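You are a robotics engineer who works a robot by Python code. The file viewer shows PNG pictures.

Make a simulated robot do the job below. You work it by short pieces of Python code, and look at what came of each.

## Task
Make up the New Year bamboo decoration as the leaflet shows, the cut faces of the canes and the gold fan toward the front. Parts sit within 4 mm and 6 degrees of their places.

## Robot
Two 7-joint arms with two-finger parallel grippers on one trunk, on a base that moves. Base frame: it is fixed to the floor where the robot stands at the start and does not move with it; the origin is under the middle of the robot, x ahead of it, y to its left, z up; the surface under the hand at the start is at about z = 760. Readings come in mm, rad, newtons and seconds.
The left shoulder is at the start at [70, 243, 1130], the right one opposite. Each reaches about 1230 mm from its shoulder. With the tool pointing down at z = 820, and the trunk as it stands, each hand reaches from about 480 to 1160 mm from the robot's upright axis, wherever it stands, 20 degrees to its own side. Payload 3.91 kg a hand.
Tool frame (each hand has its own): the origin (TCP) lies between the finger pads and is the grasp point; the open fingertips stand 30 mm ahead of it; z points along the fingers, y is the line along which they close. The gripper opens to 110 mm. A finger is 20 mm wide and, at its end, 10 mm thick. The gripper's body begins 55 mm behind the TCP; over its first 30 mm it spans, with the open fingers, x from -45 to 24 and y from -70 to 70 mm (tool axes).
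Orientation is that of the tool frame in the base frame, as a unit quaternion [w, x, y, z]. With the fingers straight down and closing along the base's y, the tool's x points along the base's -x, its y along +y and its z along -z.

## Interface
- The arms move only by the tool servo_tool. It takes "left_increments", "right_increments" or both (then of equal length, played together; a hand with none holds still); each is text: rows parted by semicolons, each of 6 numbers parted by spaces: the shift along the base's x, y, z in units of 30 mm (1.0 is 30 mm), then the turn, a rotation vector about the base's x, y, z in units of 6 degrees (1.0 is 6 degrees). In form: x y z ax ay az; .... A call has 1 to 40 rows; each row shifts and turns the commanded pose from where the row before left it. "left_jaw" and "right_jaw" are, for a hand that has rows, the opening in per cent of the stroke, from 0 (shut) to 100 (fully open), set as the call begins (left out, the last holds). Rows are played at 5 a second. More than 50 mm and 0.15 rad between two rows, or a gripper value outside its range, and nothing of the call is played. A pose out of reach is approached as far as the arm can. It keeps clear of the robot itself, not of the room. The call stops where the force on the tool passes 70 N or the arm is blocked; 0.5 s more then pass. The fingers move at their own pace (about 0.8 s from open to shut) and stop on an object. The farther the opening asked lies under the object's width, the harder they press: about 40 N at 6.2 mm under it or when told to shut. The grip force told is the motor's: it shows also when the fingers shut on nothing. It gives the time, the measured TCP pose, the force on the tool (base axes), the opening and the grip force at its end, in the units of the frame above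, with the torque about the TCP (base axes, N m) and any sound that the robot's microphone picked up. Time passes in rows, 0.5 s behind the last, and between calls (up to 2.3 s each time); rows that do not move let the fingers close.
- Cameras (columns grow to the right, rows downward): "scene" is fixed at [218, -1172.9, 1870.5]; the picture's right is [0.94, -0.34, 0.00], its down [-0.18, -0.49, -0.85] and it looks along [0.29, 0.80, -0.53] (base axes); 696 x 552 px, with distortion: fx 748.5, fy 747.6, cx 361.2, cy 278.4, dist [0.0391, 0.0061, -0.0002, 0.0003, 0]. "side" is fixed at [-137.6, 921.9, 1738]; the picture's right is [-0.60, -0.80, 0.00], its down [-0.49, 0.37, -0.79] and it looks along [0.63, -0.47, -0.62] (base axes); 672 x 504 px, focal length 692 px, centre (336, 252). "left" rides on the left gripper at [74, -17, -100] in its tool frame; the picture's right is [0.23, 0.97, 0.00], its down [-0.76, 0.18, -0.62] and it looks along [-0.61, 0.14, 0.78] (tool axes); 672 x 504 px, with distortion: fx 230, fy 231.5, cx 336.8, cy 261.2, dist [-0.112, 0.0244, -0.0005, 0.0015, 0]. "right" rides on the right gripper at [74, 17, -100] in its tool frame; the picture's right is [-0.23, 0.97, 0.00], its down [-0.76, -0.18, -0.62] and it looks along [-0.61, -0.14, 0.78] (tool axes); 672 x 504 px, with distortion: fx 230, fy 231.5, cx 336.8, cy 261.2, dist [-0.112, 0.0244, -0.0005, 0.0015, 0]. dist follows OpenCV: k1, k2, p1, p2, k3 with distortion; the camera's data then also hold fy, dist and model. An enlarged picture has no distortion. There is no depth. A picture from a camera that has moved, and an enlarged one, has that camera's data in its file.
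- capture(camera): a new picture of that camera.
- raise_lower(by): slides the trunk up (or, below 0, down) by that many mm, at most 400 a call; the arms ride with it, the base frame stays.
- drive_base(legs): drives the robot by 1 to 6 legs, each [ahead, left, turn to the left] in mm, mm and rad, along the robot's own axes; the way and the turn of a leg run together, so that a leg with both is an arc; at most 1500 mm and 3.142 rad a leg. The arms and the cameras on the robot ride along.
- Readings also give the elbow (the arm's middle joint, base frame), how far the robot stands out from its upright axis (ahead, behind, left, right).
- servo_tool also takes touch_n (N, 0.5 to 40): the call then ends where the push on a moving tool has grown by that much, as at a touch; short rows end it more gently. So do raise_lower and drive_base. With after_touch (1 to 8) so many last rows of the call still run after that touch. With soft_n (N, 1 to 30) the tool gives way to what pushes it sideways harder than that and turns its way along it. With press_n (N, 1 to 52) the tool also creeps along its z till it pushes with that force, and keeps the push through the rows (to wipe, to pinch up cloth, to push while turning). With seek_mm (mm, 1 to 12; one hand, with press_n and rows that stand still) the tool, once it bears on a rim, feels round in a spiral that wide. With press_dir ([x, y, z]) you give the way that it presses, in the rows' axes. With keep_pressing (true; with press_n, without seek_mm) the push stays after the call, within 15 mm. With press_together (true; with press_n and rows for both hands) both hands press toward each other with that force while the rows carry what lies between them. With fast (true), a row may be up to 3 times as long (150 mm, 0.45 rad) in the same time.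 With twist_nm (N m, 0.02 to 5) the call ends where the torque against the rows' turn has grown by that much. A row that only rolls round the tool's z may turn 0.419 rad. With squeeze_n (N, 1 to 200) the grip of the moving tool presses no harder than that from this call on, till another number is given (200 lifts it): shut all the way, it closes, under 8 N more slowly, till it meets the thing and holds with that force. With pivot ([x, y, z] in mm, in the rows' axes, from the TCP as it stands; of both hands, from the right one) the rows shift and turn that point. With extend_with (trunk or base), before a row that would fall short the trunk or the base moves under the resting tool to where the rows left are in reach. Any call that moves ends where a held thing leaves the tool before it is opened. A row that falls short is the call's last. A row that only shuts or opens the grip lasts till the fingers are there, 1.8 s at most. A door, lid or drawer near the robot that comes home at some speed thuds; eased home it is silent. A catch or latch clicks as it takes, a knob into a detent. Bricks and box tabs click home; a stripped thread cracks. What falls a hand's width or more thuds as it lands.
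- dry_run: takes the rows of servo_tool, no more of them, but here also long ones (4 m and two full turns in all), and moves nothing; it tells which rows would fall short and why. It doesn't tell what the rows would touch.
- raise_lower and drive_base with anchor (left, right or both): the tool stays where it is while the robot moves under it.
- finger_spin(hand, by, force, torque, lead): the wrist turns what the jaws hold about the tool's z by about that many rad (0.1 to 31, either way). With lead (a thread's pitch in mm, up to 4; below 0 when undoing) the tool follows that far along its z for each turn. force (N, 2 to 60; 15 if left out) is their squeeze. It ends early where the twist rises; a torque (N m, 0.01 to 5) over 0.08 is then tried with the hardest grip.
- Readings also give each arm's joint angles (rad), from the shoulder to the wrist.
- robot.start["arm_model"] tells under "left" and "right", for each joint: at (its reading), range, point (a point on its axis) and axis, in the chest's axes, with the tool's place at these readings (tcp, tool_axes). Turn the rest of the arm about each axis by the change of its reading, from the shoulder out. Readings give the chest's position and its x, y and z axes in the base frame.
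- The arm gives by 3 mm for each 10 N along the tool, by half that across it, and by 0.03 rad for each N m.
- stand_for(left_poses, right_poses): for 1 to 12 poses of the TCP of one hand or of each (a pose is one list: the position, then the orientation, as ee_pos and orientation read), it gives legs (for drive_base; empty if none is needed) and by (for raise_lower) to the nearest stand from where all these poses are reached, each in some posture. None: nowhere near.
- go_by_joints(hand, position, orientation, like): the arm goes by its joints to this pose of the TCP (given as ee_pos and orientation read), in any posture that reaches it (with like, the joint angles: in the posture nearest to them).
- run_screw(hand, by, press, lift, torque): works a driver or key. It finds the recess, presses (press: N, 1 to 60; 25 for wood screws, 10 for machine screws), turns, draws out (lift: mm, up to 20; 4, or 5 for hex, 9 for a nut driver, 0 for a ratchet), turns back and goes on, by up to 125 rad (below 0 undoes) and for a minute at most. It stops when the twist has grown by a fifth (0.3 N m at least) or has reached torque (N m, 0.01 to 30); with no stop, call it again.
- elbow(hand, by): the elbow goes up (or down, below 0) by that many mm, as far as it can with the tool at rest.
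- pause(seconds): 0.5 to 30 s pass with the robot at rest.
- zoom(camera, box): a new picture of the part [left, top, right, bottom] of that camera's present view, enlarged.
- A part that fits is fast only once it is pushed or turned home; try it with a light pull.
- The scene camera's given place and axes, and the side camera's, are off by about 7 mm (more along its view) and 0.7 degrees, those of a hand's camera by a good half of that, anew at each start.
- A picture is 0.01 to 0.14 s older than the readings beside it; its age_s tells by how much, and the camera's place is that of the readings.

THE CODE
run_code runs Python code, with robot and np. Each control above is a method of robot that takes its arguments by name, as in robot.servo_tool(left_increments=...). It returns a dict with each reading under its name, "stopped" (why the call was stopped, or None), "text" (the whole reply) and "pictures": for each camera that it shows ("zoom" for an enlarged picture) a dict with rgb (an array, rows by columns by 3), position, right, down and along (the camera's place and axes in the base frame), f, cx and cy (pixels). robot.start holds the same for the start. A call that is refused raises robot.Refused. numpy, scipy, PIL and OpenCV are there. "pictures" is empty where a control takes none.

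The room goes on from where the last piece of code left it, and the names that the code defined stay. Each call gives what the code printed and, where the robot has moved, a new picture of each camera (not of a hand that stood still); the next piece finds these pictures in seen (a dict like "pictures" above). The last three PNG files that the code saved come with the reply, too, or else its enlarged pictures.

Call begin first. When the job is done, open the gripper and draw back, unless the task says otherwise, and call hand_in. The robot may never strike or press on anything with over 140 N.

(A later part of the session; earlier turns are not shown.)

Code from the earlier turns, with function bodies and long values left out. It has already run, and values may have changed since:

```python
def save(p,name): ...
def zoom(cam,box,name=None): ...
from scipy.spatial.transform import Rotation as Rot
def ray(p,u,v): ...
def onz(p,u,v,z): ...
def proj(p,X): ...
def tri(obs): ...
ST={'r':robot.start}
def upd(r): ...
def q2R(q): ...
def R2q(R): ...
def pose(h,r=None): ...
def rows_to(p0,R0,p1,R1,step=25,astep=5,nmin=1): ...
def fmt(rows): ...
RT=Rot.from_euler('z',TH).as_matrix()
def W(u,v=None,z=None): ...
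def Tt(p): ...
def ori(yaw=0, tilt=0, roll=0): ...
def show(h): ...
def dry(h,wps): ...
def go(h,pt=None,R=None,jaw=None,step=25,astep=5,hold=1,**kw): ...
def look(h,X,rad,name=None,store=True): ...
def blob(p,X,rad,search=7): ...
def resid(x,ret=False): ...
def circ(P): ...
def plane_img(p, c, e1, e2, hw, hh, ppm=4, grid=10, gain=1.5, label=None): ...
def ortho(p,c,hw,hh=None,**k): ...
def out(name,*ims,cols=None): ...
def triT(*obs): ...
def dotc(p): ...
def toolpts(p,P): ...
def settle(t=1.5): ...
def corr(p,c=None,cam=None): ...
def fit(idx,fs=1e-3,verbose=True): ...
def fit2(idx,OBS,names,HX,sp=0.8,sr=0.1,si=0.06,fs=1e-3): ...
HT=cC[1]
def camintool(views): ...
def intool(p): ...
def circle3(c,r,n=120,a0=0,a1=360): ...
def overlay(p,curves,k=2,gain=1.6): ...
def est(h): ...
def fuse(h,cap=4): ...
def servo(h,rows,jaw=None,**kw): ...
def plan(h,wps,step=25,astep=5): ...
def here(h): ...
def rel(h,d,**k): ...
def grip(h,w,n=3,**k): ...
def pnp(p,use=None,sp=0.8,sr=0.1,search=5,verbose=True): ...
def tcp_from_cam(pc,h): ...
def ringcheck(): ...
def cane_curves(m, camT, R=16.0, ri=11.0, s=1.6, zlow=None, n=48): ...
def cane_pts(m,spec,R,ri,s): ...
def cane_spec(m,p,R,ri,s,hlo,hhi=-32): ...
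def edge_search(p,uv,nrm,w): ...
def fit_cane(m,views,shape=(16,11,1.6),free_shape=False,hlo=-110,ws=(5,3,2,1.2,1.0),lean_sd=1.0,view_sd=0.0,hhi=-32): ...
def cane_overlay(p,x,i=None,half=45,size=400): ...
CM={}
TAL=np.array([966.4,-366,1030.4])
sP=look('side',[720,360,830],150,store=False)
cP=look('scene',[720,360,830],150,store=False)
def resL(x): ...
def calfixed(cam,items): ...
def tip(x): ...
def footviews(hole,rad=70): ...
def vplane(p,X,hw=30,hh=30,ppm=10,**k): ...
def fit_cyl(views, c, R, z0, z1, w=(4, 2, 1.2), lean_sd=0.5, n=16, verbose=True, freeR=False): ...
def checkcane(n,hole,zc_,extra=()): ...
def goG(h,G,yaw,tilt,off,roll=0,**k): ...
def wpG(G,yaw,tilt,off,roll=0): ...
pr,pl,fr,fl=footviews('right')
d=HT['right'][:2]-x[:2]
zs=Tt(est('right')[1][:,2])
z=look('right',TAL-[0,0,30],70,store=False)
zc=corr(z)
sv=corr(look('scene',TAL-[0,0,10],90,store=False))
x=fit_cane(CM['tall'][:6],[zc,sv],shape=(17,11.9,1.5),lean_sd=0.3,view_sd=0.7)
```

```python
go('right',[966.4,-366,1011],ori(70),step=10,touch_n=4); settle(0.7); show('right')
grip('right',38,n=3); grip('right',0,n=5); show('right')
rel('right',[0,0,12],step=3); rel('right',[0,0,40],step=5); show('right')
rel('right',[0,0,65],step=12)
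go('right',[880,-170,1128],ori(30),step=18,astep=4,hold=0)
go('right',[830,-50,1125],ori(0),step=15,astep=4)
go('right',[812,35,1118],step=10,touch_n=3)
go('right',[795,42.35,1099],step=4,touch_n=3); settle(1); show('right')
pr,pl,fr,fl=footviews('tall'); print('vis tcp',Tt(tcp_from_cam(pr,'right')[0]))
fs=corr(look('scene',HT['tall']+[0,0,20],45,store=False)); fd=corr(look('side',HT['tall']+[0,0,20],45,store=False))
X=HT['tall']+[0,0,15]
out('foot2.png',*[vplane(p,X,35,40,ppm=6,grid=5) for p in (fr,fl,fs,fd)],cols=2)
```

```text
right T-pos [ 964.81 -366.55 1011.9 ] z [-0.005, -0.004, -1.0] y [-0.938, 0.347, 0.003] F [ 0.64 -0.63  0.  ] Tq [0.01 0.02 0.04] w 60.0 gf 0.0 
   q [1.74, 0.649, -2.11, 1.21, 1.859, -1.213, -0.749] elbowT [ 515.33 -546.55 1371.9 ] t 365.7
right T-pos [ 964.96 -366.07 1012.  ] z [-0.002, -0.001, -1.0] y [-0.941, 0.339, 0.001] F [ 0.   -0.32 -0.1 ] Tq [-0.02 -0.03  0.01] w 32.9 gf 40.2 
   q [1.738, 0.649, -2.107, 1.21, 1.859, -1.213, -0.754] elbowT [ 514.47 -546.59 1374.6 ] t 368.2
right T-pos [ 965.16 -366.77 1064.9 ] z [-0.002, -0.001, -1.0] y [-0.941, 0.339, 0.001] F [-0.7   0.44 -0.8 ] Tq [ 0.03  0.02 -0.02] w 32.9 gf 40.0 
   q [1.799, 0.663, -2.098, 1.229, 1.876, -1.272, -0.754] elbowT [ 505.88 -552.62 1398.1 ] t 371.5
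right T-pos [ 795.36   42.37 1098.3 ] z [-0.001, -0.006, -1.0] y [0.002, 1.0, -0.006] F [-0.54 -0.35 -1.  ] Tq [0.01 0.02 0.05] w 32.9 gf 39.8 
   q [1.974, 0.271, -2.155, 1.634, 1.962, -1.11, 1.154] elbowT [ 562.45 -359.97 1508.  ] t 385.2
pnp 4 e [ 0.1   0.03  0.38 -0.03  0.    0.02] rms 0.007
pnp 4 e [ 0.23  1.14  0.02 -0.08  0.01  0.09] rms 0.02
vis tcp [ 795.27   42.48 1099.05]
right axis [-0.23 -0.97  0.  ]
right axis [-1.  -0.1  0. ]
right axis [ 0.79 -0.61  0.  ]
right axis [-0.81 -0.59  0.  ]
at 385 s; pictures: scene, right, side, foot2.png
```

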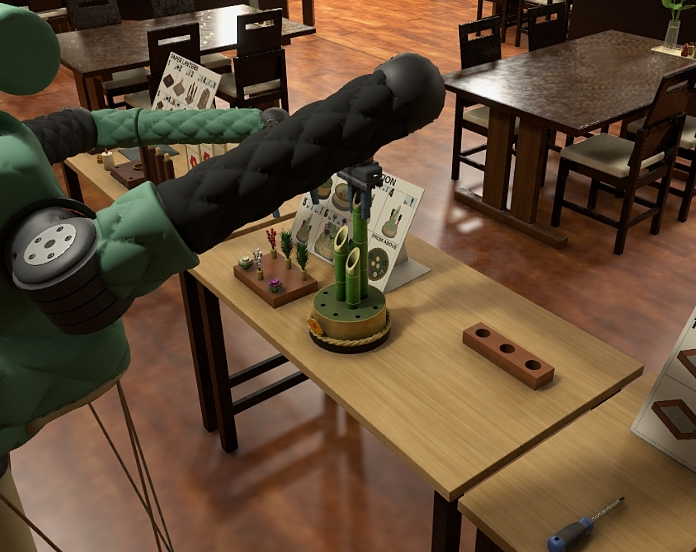

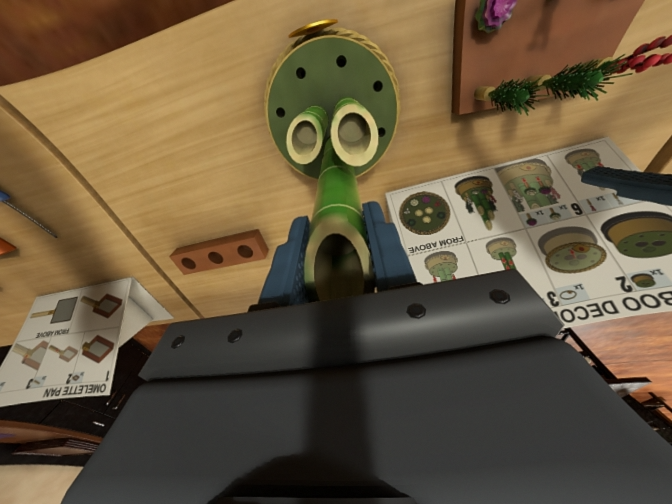

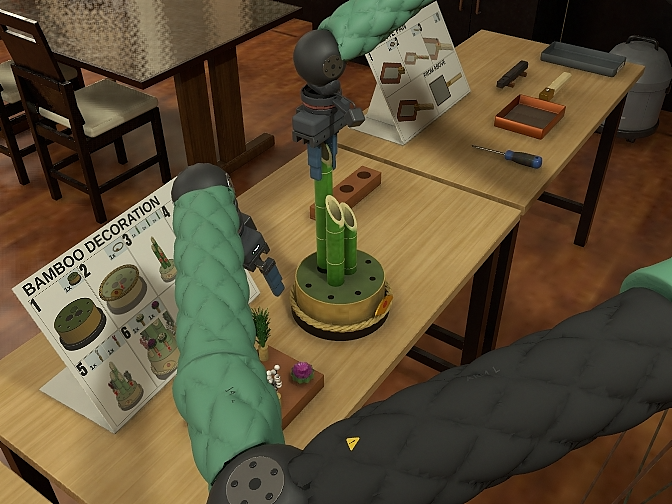

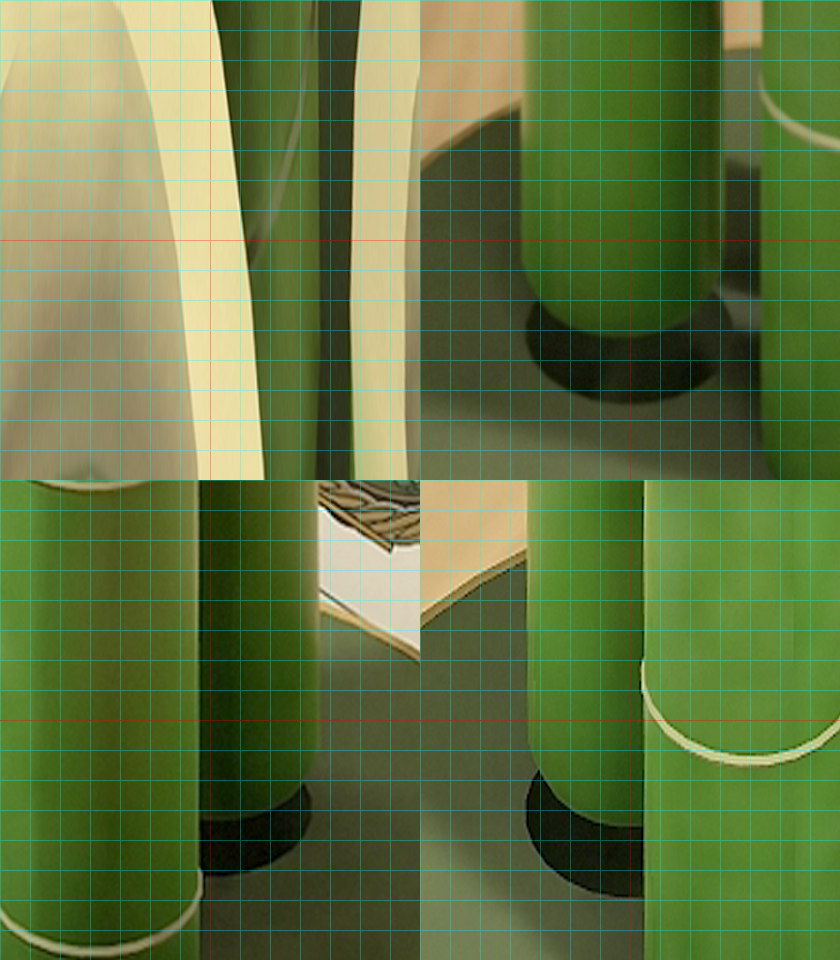

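```python
rel('right',[-1.3,1.5,-4],step=2); settle(0.7)
pr,pl,fr,fl=footviews('tall')
fs=corr(look('scene',HT['tall']+[0,0,20],45,store=False)); fd=corr(look('side',HT['tall']+[0,0,20],45,store=False))
out('foot3.png',*[vplane(p,X,35,40,ppm=6,grid=5) for p in (fr,fl,fs,fd)],cols=2)
r=rel('right',[0,0,-22],step=1.5,touch_n=4); show('right')
if not r['stopped']:
    rel('right',[0,0,-42],step=2,touch_n=6); settle(0.6); show('right')
```

```text
pnp 4 e [-0.41 -0.02  0.17 -0.01 -0.01 -0.04] rms 0.011
pnp 4 e [ 0.23  1.13  0.07 -0.08  0.01  0.08] rms 0.019
right axis [-0.25 -0.97  0.  ]
right axis [-1.  -0.1  0. ]
right axis [ 0.79 -0.61  0.  ]
right axis [-0.81 -0.59  0.  ]
right T-pos [ 792.72   45.23 1072.8 ] z [0.003, -0.007, -1.0] y [0.002, 1.0, -0.007] F [ 0.09  0.6  -1.  ] Tq [-0.04 -0.02  0.01] w 32.9 gf 39.8 
   q [1.944, 0.264, -2.164, 1.634, 1.93, -1.087, 1.171] elbowT [ 569.37 -354.86 1490.3 ] t 390.1
STOPPED: stopped in row 19 (right hand): the force on the tool changed by as much as was asked; the commanded pose now lies on the row's line, as far along as the tool got
right T-pos [ 795.11   41.92 1040.9 ] z [-0.001, -0.006, -1.0] y [-0.0, 1.0, -0.006] F [-0.25  0.19 -1.4 ] Tq [-0.02  0.07  0.01] w 32.9 gf 40.1 
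   q [1.908, 0.255, -2.18, 1.621, 1.906, -1.059, 1.176] elbowT [ 575.51 -354.44 1474.9 ] t 395.0
at 395 s; pictures: scene, right, side, foot3.png
```

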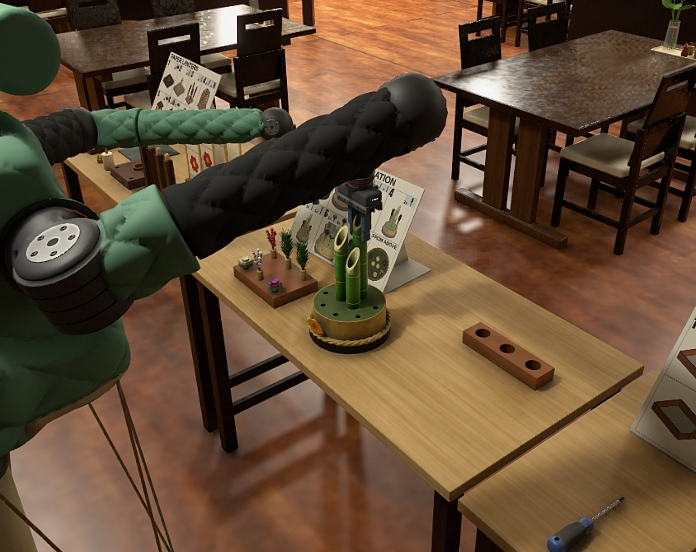

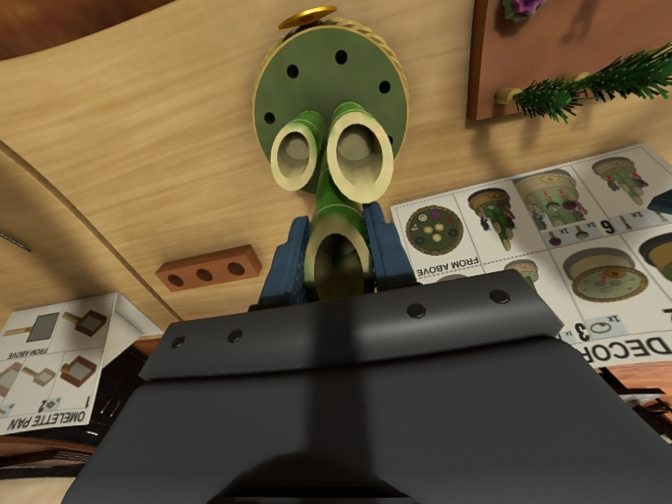

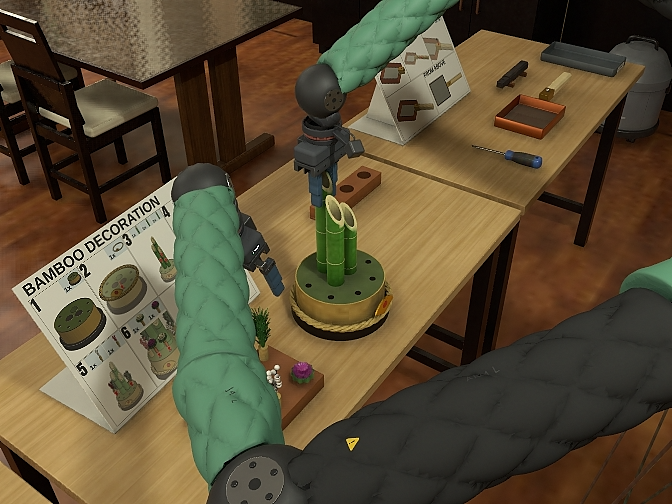

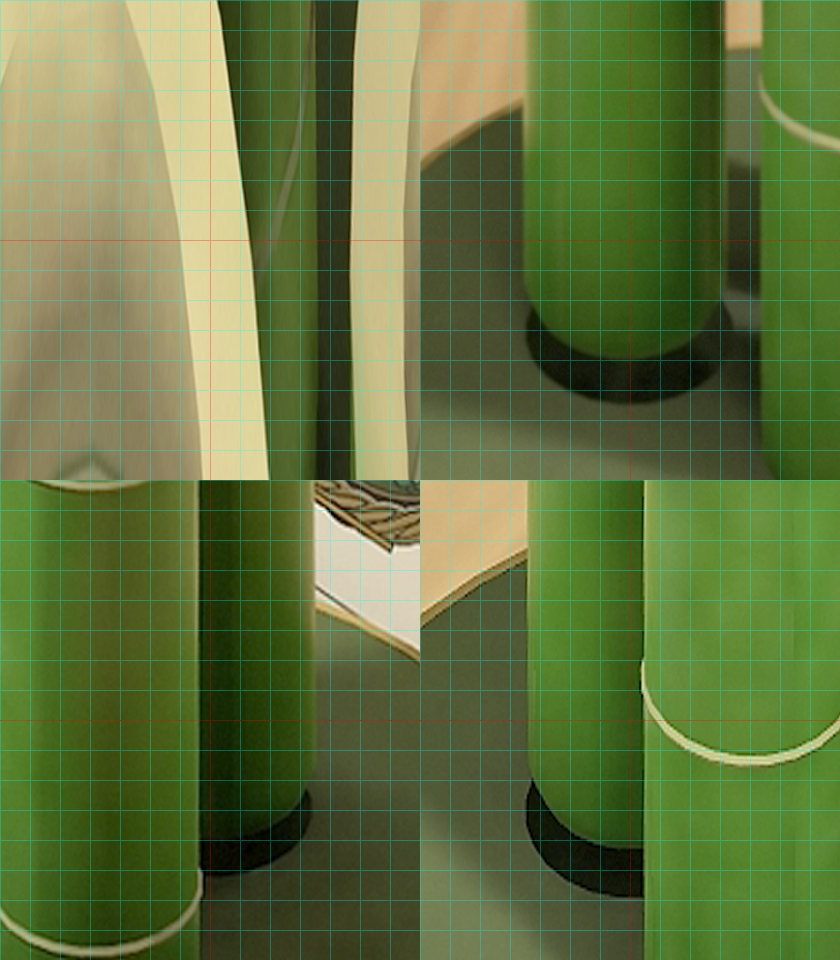

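```python
grip('right',40,n=3); grip('right',54,n=2); rel('right',[0,0,95],step=12); settle(1); show('right')
x=checkcane('tall','tall',1058.5)
go('right',[760,-200,1150],ori(20,10),jaw=110)
PV=[]; PC=np.array([722,358,830.])
for pt,R in [([735,340,1030],ori(-60,5)),([740,370,1000],ori(0,0)),([600,370,950],ori(0,40)),([700,500,980],ori(-75,30))]:
    d=dry('left',[(pt,R)])
    if 'every row' not in d: print(d); continue
    go('left',pt,R); settle(1); show('left'); PV.append(look('left',PC,125,store=False))
out('tray.png',*[c_['rgb'] for c_ in PV],cols=2)
```

```text
right T-pos [ 795.01   43.54 1135.3 ] z [-0.003, -0.006, -1.0] y [0.002, 1.0, -0.006] F [-0.38 -0.19  0.7 ] Tq [ 0.02  0.03 -0.01] w 54.3 gf 0.0 
   q [1.993, 0.284, -2.114, 1.632, 1.976, -1.164, 1.147] elbowT [ 559.93 -365.46 1521.3 ] t 399.9
pnp 5 e [-0.02  0.59  0.35 -0.08 -0.02  0.02] rms 0.011
pnp 4 e [ 0.19  1.17  0.03 -0.08  0.02  0.08] rms 0.023
  fit [ 795.     41.55 1058.99  179.49    0.38   -0.19   17.     11.9     1.5 ] n 185 med 0.05 offs [-0.1 -0.  -0.   0.1  0.   0. ]
left T-pos [ 734.98  338.65 1032.7 ] z [0.041, -0.079, -0.996] y [0.863, 0.505, -0.005] F [-0.53 -0.67 -0.5 ] Tq [0.01 0.01 0.03] w 109.9 gf 0.1 
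   q [1.175, 1.059, -1.246, 1.918, 1.4, -1.522, -0.213] elbowT [ 352.94  694.21 1211.9 ] t 405.7
left T-pos [ 737.28  369.25 1001.9 ] z [0.0, 0.0, -1.0] y [-0.0, 1.0, 0.0] F [0.57 0.13 0.2 ] Tq [0.   0.   0.01] w 109.9 gf 0.1 
   q [1.131, 1.059, -1.239, 1.871, 1.347, -1.573, 0.78] elbowT [ 347.58  696.48 1202.8 ] t 409.8
left T-pos [597.38 368.24 951.6 ] z [0.641, -0.004, -0.767] y [0.001, 1.0, -0.005] F [ 0.45 -0.57  0.1 ] Tq [ 0.02 -0.02 -0.02] w 109.9 gf 0.1 
   q [0.798, 1.361, -1.274, 2.353, 0.445, -1.052, 1.279] elbowT [ 189.99  763.82 1223.4 ] t 413.2
left T-pos [697.34 499.43 981.3 ] z [0.132, -0.485, -0.864] y [0.964, 0.266, -0.002] F [-0.66 -0.42 -0.5 ] Tq [0.01 0.01 0.05] w 109.9 gf 0.2 
   q [1.025, 1.363, -1.253, 1.799, 1.862, -1.061, -1.023] elbowT [ 204.44  764.9  1252.4 ] t 418.0
at 418 s; pictures: scene, right, left, side, o.png, tray.png
```

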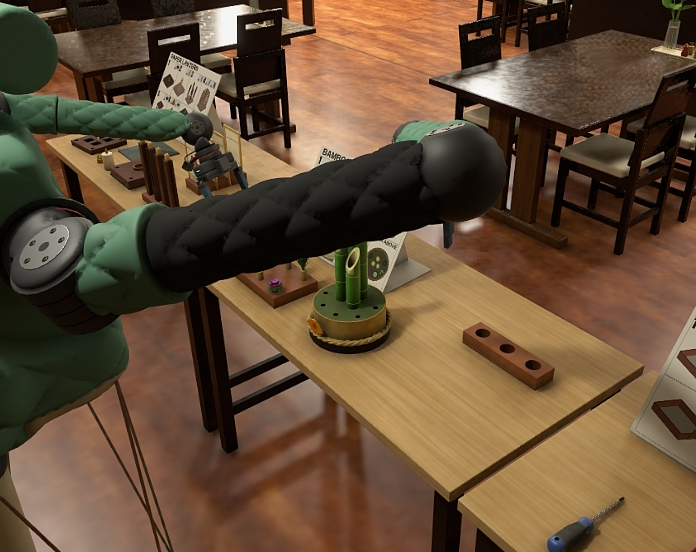

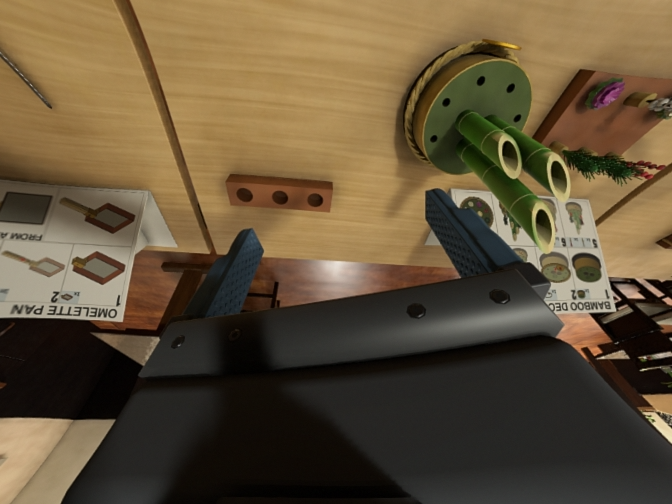

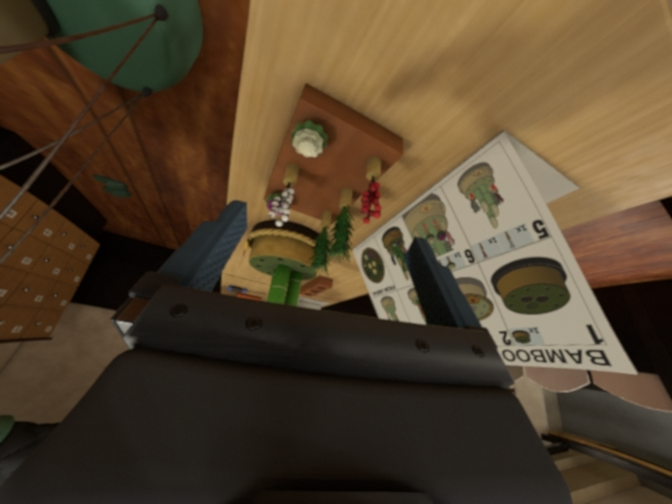

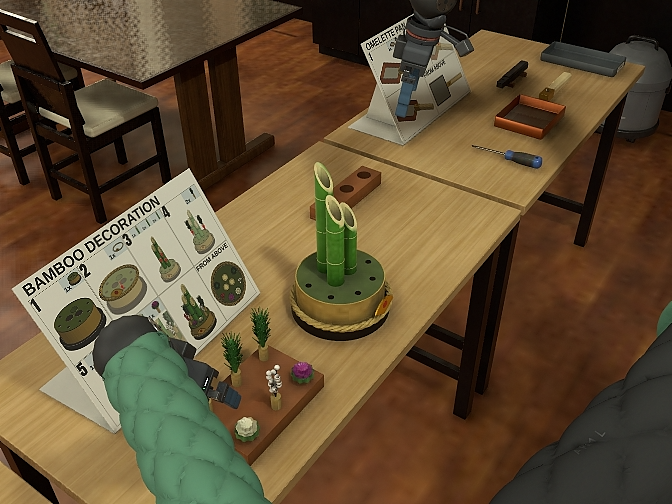

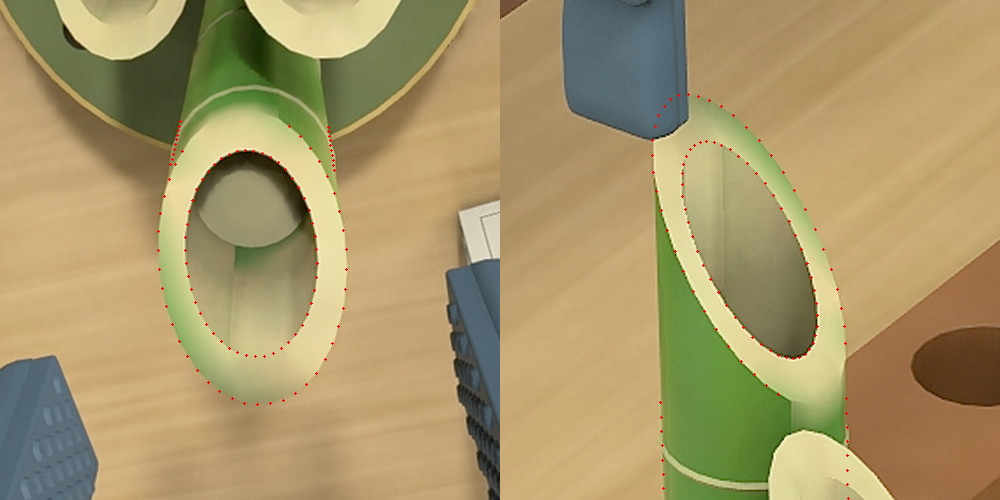

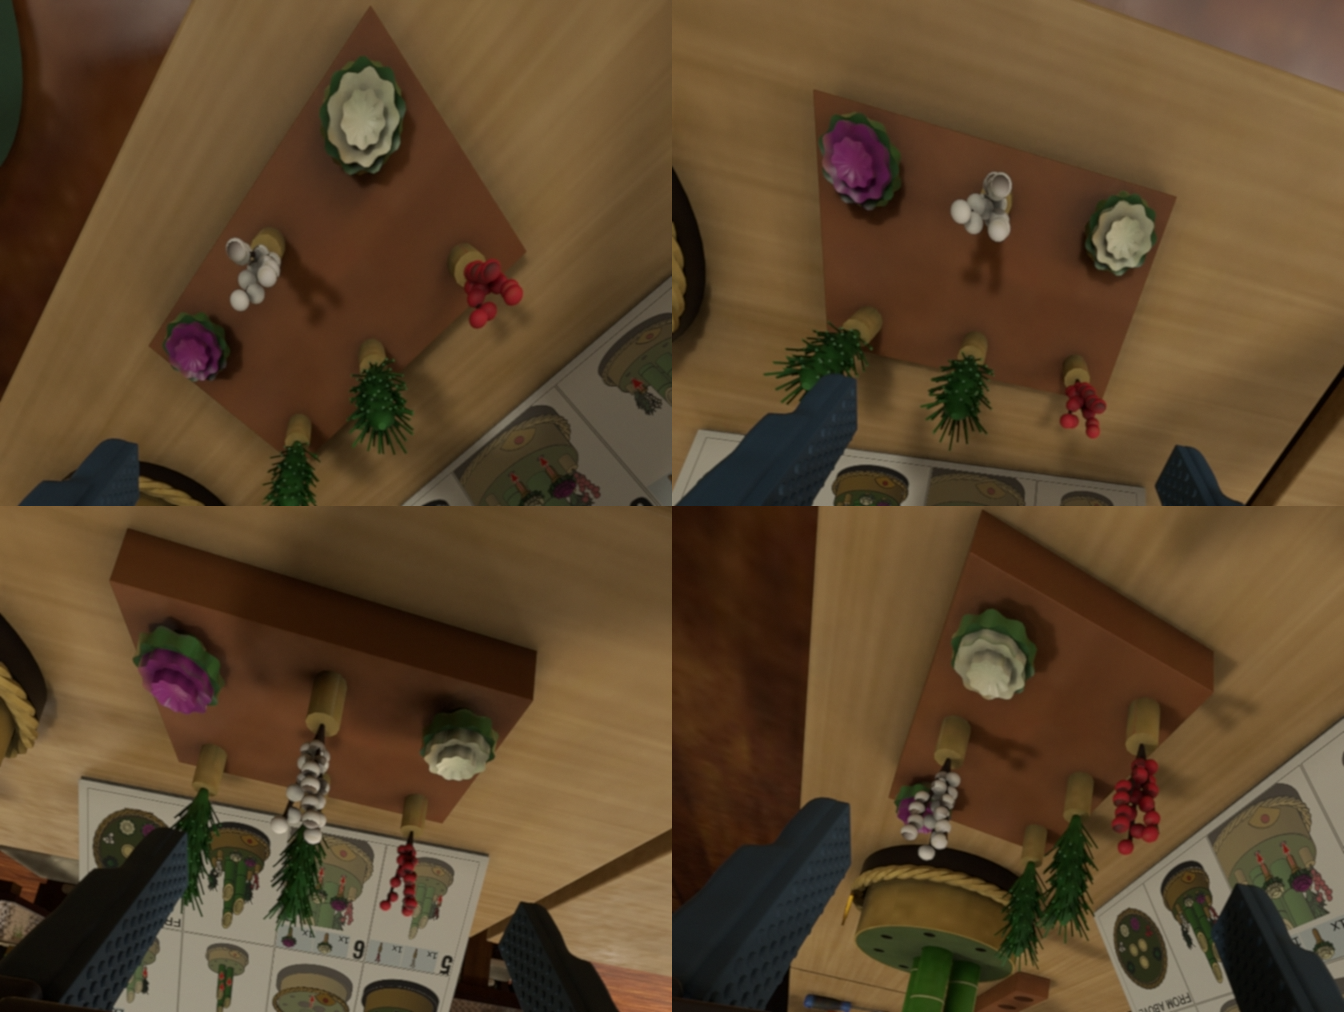

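```python
A,B,C,D=PV
print('tray FR',triT((A,149,346),(B,813-672,89),(C,110,580-506),(sP,1242-696,210)))
print('tray FL',triT((A,371,5),(B,1176-672,196),(C,533,699-506),(D,971-672,553-506),(sP,1020-696,448)))
print('tray BL',triT((A,526,251),(C,443,822-506),(D,1213-672,690-506),(sP,836-696,332)))
print('red collar top',triT((C,412,829-506),(D,1141-672,745-506),(sP,897-696,287),(cP,382,757-549)))
print('white collar top',triT((C,322,725-506),(D,950-672,758-506),(sP,1100-696,273),(cP,318,853-549)))
print('pine mid top',triT((D,1077-672,812-506),(sP,983-696,205),(cP,451,797-549)))
print('pine right top',triT((C,205,787-506),(D,1033-672,858-506),(sP,1063-696,130),(cP,524,851-549)))
print('cabW top',triT((A,362,122),(B,1127-672,241),(C,461,765-506),(D,990-672,675-506),(sP,1015-696,351),(cP,248,794-549)))
print('cabP top',triT((A,193,355),(B,849-672,164),(C,178,693-506),(sP,1178-696,186),(cP,390,900-549)))
sd_=dict(robot.start['pictures']['side'],cam='side'); sc_=dict(robot.start['pictures']['scene'],cam='scene')
sn=dict(seen['scene'],cam='scene')
print('leaf TL',triT((sd_,12,288),(sc_,321,146)),'TR',triT((sd_,189,168),(sc_,424,189)),'BR',Tt(onz(corr(sd_),260,294,762)),'BL',Tt(onz(corr(sd_),115,433,762)))
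sPc=corr(sP); cPc=corr(cP)
out('prof.png',vplane(corr(C),np.array([681,346,850.]),30,70,ppm=6),vplane(sPc,np.array([769,346,850.]),30,90,ppm=5),vplane(sPc,np.array([681,422,810.]),30,40,ppm=8),vplane(cPc,np.array([681,422,810.]),30,40,ppm=8))
```

```text
tray FR (array([659.04, 238.15, 790.45]), array([1.7, 1.4, 0.5, 0.9]))
tray FL (array([658.94, 447.79, 790.55]), array([2. , 1.5, 0.2, 0.5, 1.1]))
tray BL (array([798.73, 448.01, 790.11]), array([1.4, 0.5, 0.8, 0.8]))
red collar top (array([774.13, 417.  , 815.44]), array([1.4, 0.8, 0.8, 1.7]))
white collar top (array([684.47, 342.9 , 816.67]), array([0.6, 0.6, 0.7, 0.2]))
pine mid top (array([773.78, 343.48, 818.98]), array([0.9, 0.6, 1. ]))
pine right top (array([774.08, 268.39, 818.75]), array([1. , 1.5, 0.8, 0.3]))
cabW top (array([684.19, 418.8 , 821.65]), array([1.9, 1.4, 2.8, 0.5, 2.8, 1.1]))
cabP top (array([684.64, 267.77, 821.37]), array([1.5, 2.3, 2.5, 1.5, 0.7]))
leaf TL (array([1036.6 ,  538.75, 1023.98]), array([3.3, 3.3])) TR (array([1065.56,  120.67, 1025.3 ]), array([0.3, 0.3])) BR [916.96 111.41 762.  ] BL [891.71 528.15 762.  ]
right axis [-0.04 -1.    0.  ]
right axis [-0.68 -0.73  0.  ]
right axis [-0.68 -0.73  0.  ]
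right axis [ 0.89 -0.46  0.  ]
at 418 s; pictures: prof.png
```

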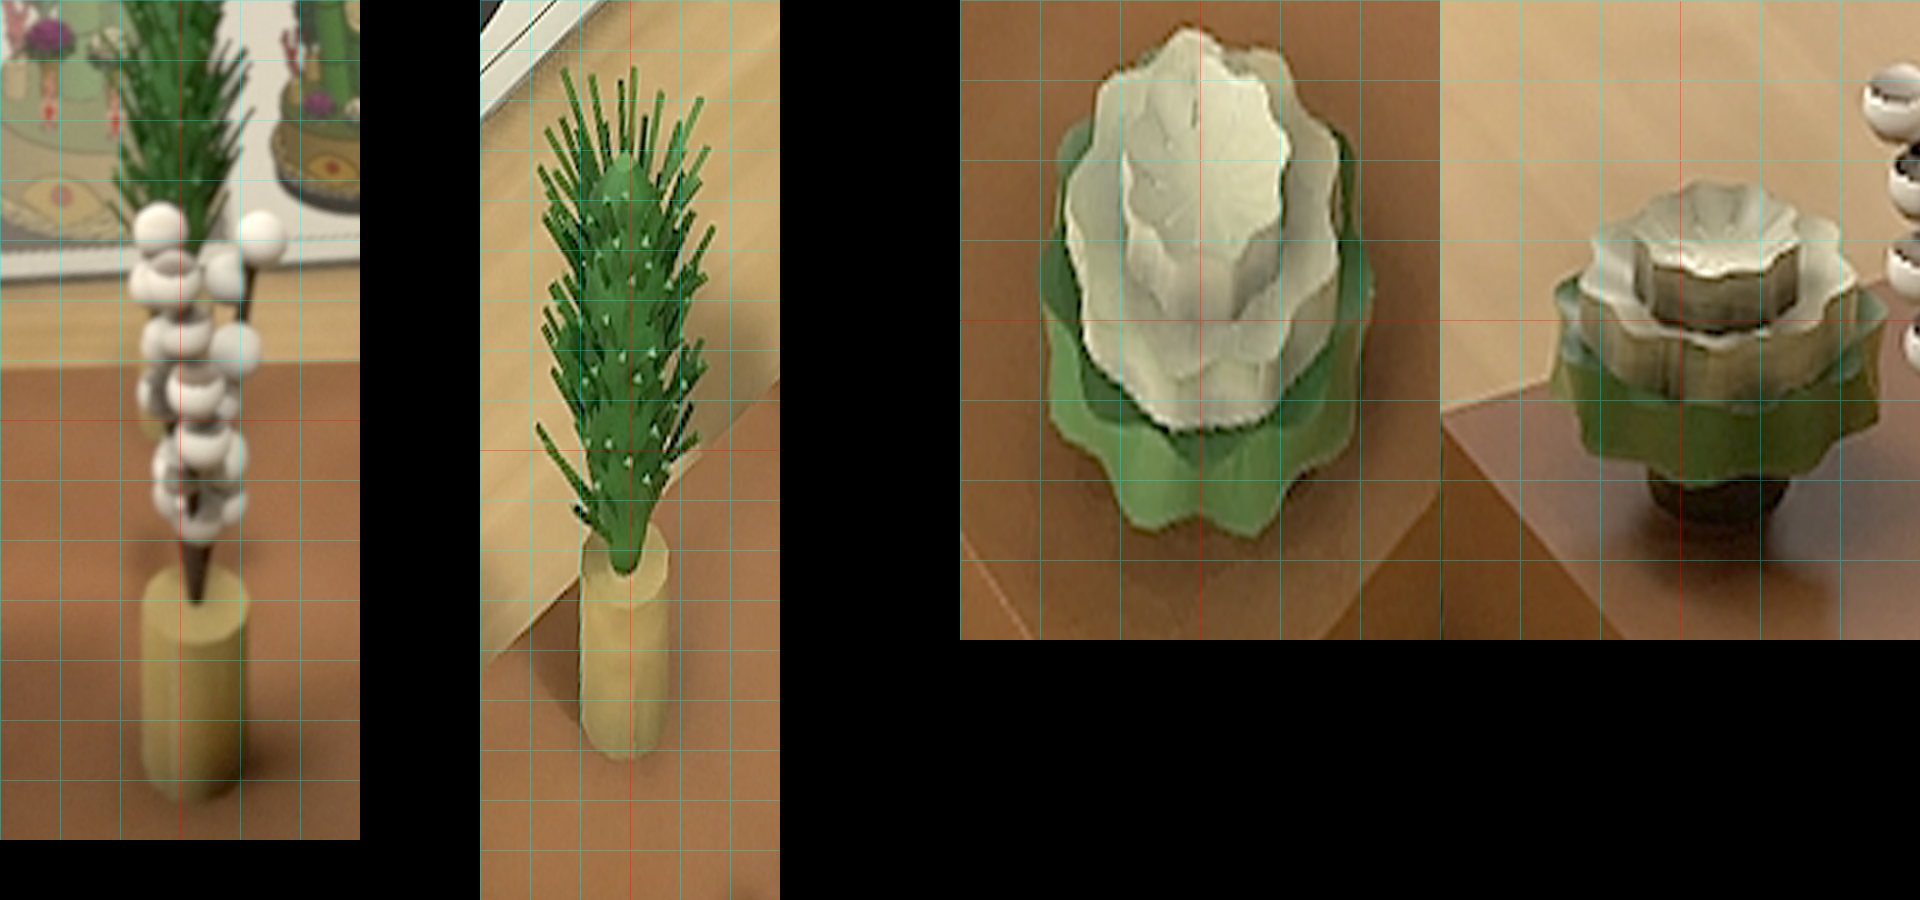

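```python
def boxpts(x0,x1,y0,y1,z0,z1,d=4):
    g=np.stack(np.meshgrid(*[np.linspace(a,b,max(2,int((b-a)/d)+1)) for a,b in((x0,x1),(y0,y1),(z0,z1))],indexing='ij'),-1)
    m=np.ones(g.shape[:3],bool); m[1:-1,1:-1,1:-1]=False; return g[m]
def sph(c,r,n=200):
    i=np.arange(n)+.5; ph=np.arccos(1-2*i/n); th=np.pi*(1+5**.5)*i
    return np.array(c)+r*np.c_[np.cos(th)*np.sin(ph),np.sin(th)*np.sin(ph),np.cos(ph)]
def hand_parts(h,w):
    s=1 if h=='right' else -1; a=w/2
    fing=np.vstack([boxpts(-10,10,a,a+10,2,30,2),boxpts(-10,10,a,a+15,-55,2,3),boxpts(-10,10,-a-10,-a,2,30,2),boxpts(-10,10,-a-15,-a,-55,2,3)])
    body=np.vstack([boxpts(-45,24,-70,70,-85,-55),boxpts(-50,30,-70,70,-112,-85)])
    cam=np.vstack([sph([83,19*s,-112],26),sph([60,12*s,-135],16)])
    wr=np.vstack([sph([0,0,-135],45),sph([0,0,-190],50)])
    return dict(fing=fing,body=body,cam=cam,wrist=wr)
def plant(kind,u,v,z):
    if kind=='pine': return [(u,v,9,z,z+29),(u,v,10,z+29,z+45),(u,v,19,z+45,z+130)]
    if kind=='berry': return [(u,v,9,z,z+36),(u,v,10,z+36,z+55),(u,v,16,z+55,z+95)]
    if kind=='cab': return [(u,v,9,z,z+10),(u,v,21,z+10,z+20),(u,v,18,z+20,z+26),(u,v,11,z+26,z+33)]
OBST=dict(tub=[(758,42.4,90,760,844),(758,42.4,106,760,799)],fan=[(655,42.4+k,4,790,837) for k in range(-30,31,6)],tall=[(794,42.3,17.5,844,1085)],med=[(754,63.9,17.5,844,1040)],short=[(754,20.9,17.5,844,1000)],
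  pineA=plant('pine',774,268,790),pineB=plant('pine',774,343,790),red=plant('berry',774,418,790),white=plant('berry',684,343,790),cabP=plant('cab',684,268,790),cabW=plant('cab',684,418,790))
def sdist(P,obs):
    d=np.full(len(P),1e9)
    for u,v,r,z0,z1 in obs:
        a=np.hypot(P[:,0]-u,P[:,1]-v)-r; b_=np.maximum(z0-P[:,2],P[:,2]-z1)
        d=np.minimum(d,np.hypot(np.maximum(a,0),np.maximum(b_,0))+np.minimum(np.maximum(a,b_),0))
    return d
def sbox(P,lo,hi):
    q=np.maximum(np.array(lo)-P,P-np.array(hi)); return np.linalg.norm(np.maximum(q,0),axis=1)+np.minimum(q.max(1),0)
def clear(h,pt,R,w,target=None,obst=None,top=4):
    obst=obst or OBST; Rt=RT.T@R; res=[]
    for pn,P in hand_parts(h,w).items():
        P=P@Rt.T+pt
        for on,o in obst.items():
            if on==target and pn=='fing': continue
            res.append((sdist(P,o).min(),pn,on))
        res.append((sbox(P,[659,238,760],[799,448,790]).min(),pn,'tray')); res.append((sbox(P,[600,-500,700],[1200,700,760]).min(),pn,'table'))
        m=(P[:,1]>100)&(P[:,1]<550)&(P[:,2]<1040)
        if m.any(): res.append((((917-(P[m,1]-111)*0.06+(P[m,2]-762)*0.56-P[m,0])*0.87).min(),pn,'leaflet'))
    res.sort(); return ' '.join('%s-%s:%.0f'%(b_,c_,a_) for a_,b_,c_ in res[:top])
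OFF=[0,0,20]
for yaw in (30,45,55): print('A',yaw,clear('right',*wpG([774,268,808],yaw,50,OFF),34,'pineA'))
O2=dict(OBST); O2['pineA']=plant('pine',790,-20.8,844)
for yaw in (30,45,55): print('A tub',yaw,clear('right',*wpG([790,-20.8,862],yaw,50,OFF),28,'pineA',O2))
for yaw in (60,70,80,90): print('B',yaw,clear('left',*wpG([774,343,808],yaw,50,OFF),34,'pineB',O2))
O2['pineB']=plant('pine',790,105.5,844)
for yaw in (-45,-60,-75): print('B tub',yaw,clear('left',*wpG([790,105.5,862],yaw,50,OFF),28,'pineB',O2))
```

```text
A 30 fing-tray:4 body-pineA:10 body-cabP:15 fing-cabP:24
A 45 fing-tray:4 body-pineA:10 body-cabP:15 body-tub:18
A 55 fing-tray:4 body-pineA:10 body-tub:17 body-cabP:18
A tub 30 body-short:1 fing-tub:4 fing-short:8 body-pineA:10
A tub 45 fing-tub:4 body-pineA:10 fing-short:11 body-short:15
A tub 55 fing-tub:4 body-pineA:10 fing-short:12 fing-tall:23
B 60 body-white:-8 fing-tray:4 body-pineB:10 body-cabP:28
B 70 body-white:-1 fing-tray:4 body-pineB:10 body-cabP:23
B 80 fing-tray:4 body-white:9 body-pineB:10 body-cabP:16
B 90 fing-tray:4 body-pineB:10 body-cabP:17 body-white:20
B tub -45 fing-tub:4 body-pineB:10 fing-med:11 body-med:15
B tub -60 fing-tub:4 body-pineB:10 fing-med:11 fing-tall:25
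B tub -75 fing-tub:4 body-pineB:10 fing-med:10 fing-tall:31
at 418 s; pictures: none, as the robot has not moved
```

```python
def forearm(h):
    p,R=pose(h); w=Tt(p-190*R[:,2]); e=Tt(ST['r'][h+'_elbow']); P=w+(e-w)*np.linspace(0,1,40)[:,None]
    return sorted([(round(sdist(P,o).min()-58),n) for n,o in OBST.items()])[:2]
def pathclear(h,wps,w,target=None):
    p,R=est(h); p=Tt(p); worst=[]
    for pt,R1 in wps:
        R1=R if R1 is None else R1; rv=Rot.from_matrix(R1@R.T).as_rotvec(); best=(1e9,'')
        for t in np.linspace(0,1,8)[1:]:
            s=clear(h,p+(np.array(pt)-p)*t,Rot.from_rotvec(rv*t).as_matrix()@R,w,target,top=1); v=float(s.split(':')[1])
            if v<best[0]: best=(v,s)
        worst.append(best[1]); p=np.array(pt,float); R=R1
    return worst
def back(wp,d,up=0): return (wp[0]-d*Tt(wp[1][:,2])+[0,0,up],wp[1])
gA=wpG([774,268,808],45,50,OFF)
wps=[([600,-80,1150],ori(30,30)),([600,130,1080],ori(45,50)),back(gA,70,30),back(gA,45)]
print(dry('right',wps+[gA])); print(pathclear('right',wps+[gA],50,'pineA'))
for wp in wps:
    go('right',*wp,jaw=50,step=18); print(forearm('right'))
settle(1); show('right')
zr=corr(look('right',[774,268,805],35,store=False)); zl=corr(look('left',[774,268,805],35,store=False)); zs_=corr(look('side',[774,268,805],35,store=False))
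x=fit_cyl([zr,zl,zs_],np.array([774,268.]),8.9,796,814,freeR=True)
out('pa.png',*[vplane(p,np.array([774,268,810.]),25,35,ppm=8,grid=5) for p in (zr,zl,zs_)])
```

```text
every row is in reach
['fing-tall:168', 'fing-med:103', 'body-med:43', 'fing-cabP:23', 'fing-tray:4']
[(324, 'tall'), (338, 'med')]
[(235, 'med'), (246, 'tall')]
[(60, 'med'), (74, 'short')]
[(48, 'med'), (54, 'short')]
right T-pos [738.32 233.02 848.  ] z [0.539, 0.543, -0.644] y [-0.708, 0.706, 0.003] F [-0.32 -0.   -0.4 ] Tq [ 0.03 -0.02 -0.04] w 49.8 gf 0.1 
   q [1.405, 0.194, -2.04, 1.681, 0.288, -0.689, 1.496] elbowT [ 593.79 -313.49 1214.6 ] t 429.4
  cyl [773.42 268.08  -0.12   0.13   8.77] n [31, 30, 31] med 0.1
right axis [ 0.64 -0.77  0.  ]
right axis [-0.94 -0.34  0.  ]
right axis [-0.72 -0.69  0.  ]
at 429 s; pictures: scene, right, side, pa.png
```

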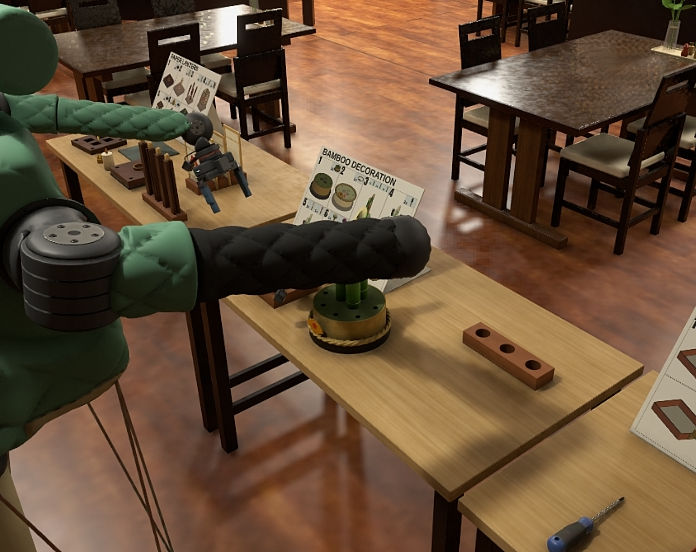

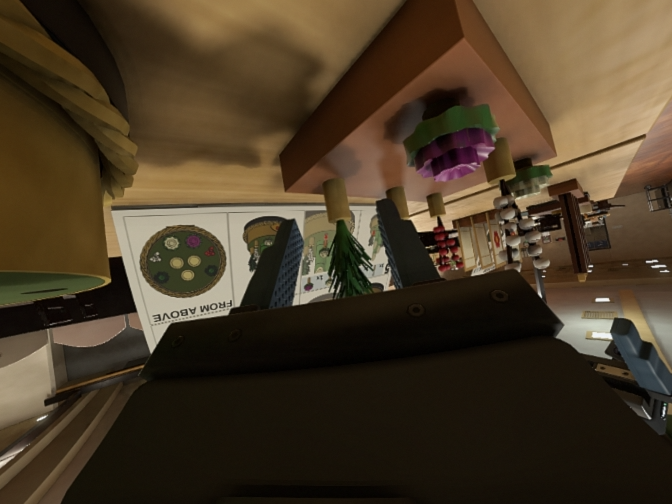

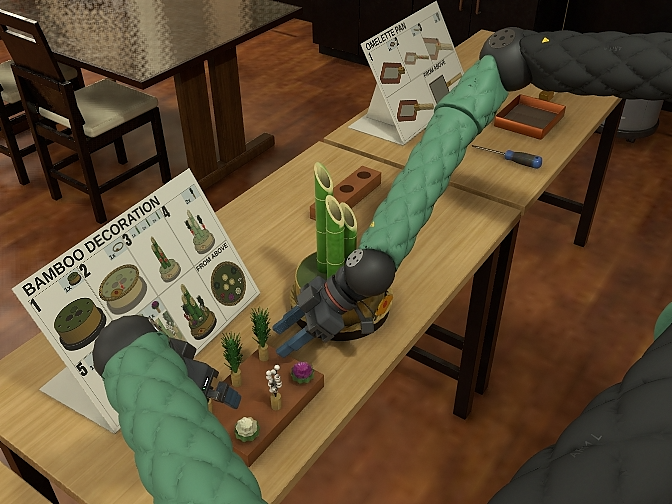

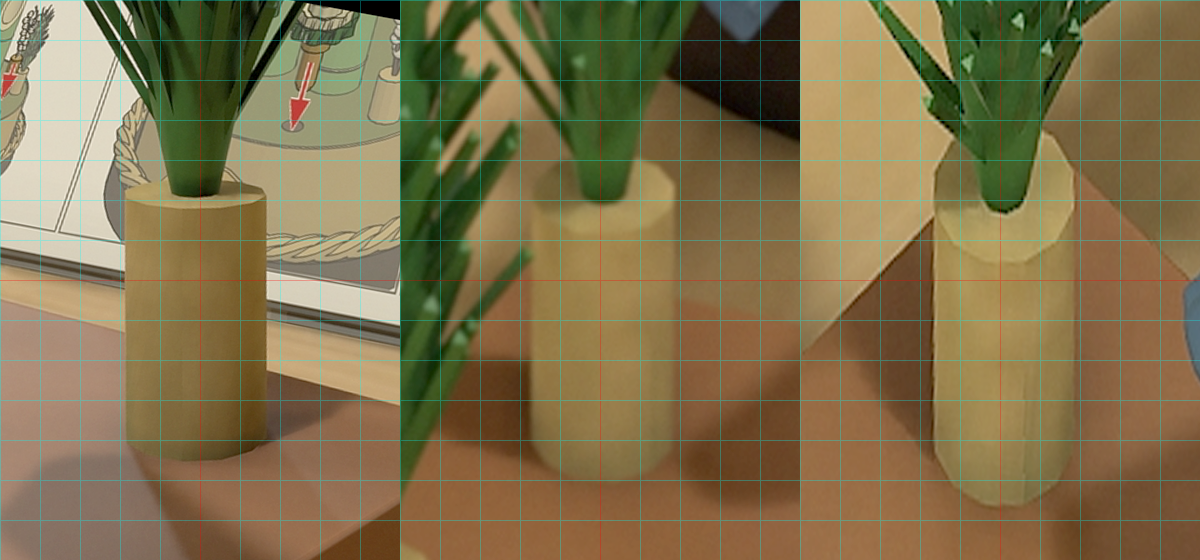

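```python
gA=wpG([773.4,268.1,808.5],45,50,OFF)
go('right',*back(gA,15),jaw=36,step=6,touch_n=3); go('right',*gA,step=3,touch_n=3); settle(0.6); show('right'); print(forearm('right'))
z0=look('right',[774,268,810],35,store=False)
grip('right',22,n=3); grip('right',0,n=6,squeeze_n=25); show('right')
rel('right',[0,0,10],step=2); show('right')
rel('right',[0,0,30],step=4); settle(0.5); show('right')
z1_=look('right',[774,268,820],45,store=False); z2_=look('side',[774,268,860],80,store=False)
out('pa2.png',z0['rgb'],z1_['rgb'],z2_['rgb'],cols=2)
```

```text
right T-pos [761.44 255.57 820.5 ] z [0.536, 0.543, -0.646] y [-0.708, 0.706, 0.005] F [-0.79 -0.16  0.  ] Tq [-0.01  0.   -0.03] w 36.3 gf 0.0 
   q [1.37, 0.138, -2.042, 1.564, 0.295, -0.639, 1.48] elbowT [ 594.9  -285.24 1193.5 ] t 433.1
[(31, 'med'), (37, 'short')]
right T-pos [761.72 256.74 820.8 ] z [0.539, 0.547, -0.641] y [-0.709, 0.705, 0.005] F [ 1.3  -0.21  2.9 ] Tq [-0.   -0.01 -0.01] w 16.5 gf 23.3 
   q [1.372, 0.136, -2.046, 1.564, 0.281, -0.637, 1.497] elbowT [ 595.09 -284.99 1194.2 ] t 435.9
right T-pos [760.96 256.99 831.2 ] z [0.539, 0.544, -0.643] y [-0.708, 0.706, 0.004] F [ 1.09 -1.83 -0.1 ] Tq [-0.09 -0.01  0.01] w 16.5 gf 23.1 
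   q [1.386, 0.138, -2.044, 1.578, 0.302, -0.644, 1.489] elbowT [ 595.38 -286.03 1203.3 ] t 437.2
right T-pos [761.59 256.99 861.6 ] z [0.542, 0.542, -0.642] y [-0.705, 0.709, 0.003] F [0.03 0.73 0.4 ] Tq [-0.01 -0.03  0.01] w 16.5 gf 23.2 
   q [1.436, 0.143, -2.042, 1.616, 0.346, -0.656, 1.485] elbowT [ 601.94 -289.12 1226.6 ] t 439.7
at 440 s; pictures: scene, right, side, pa2.png
```

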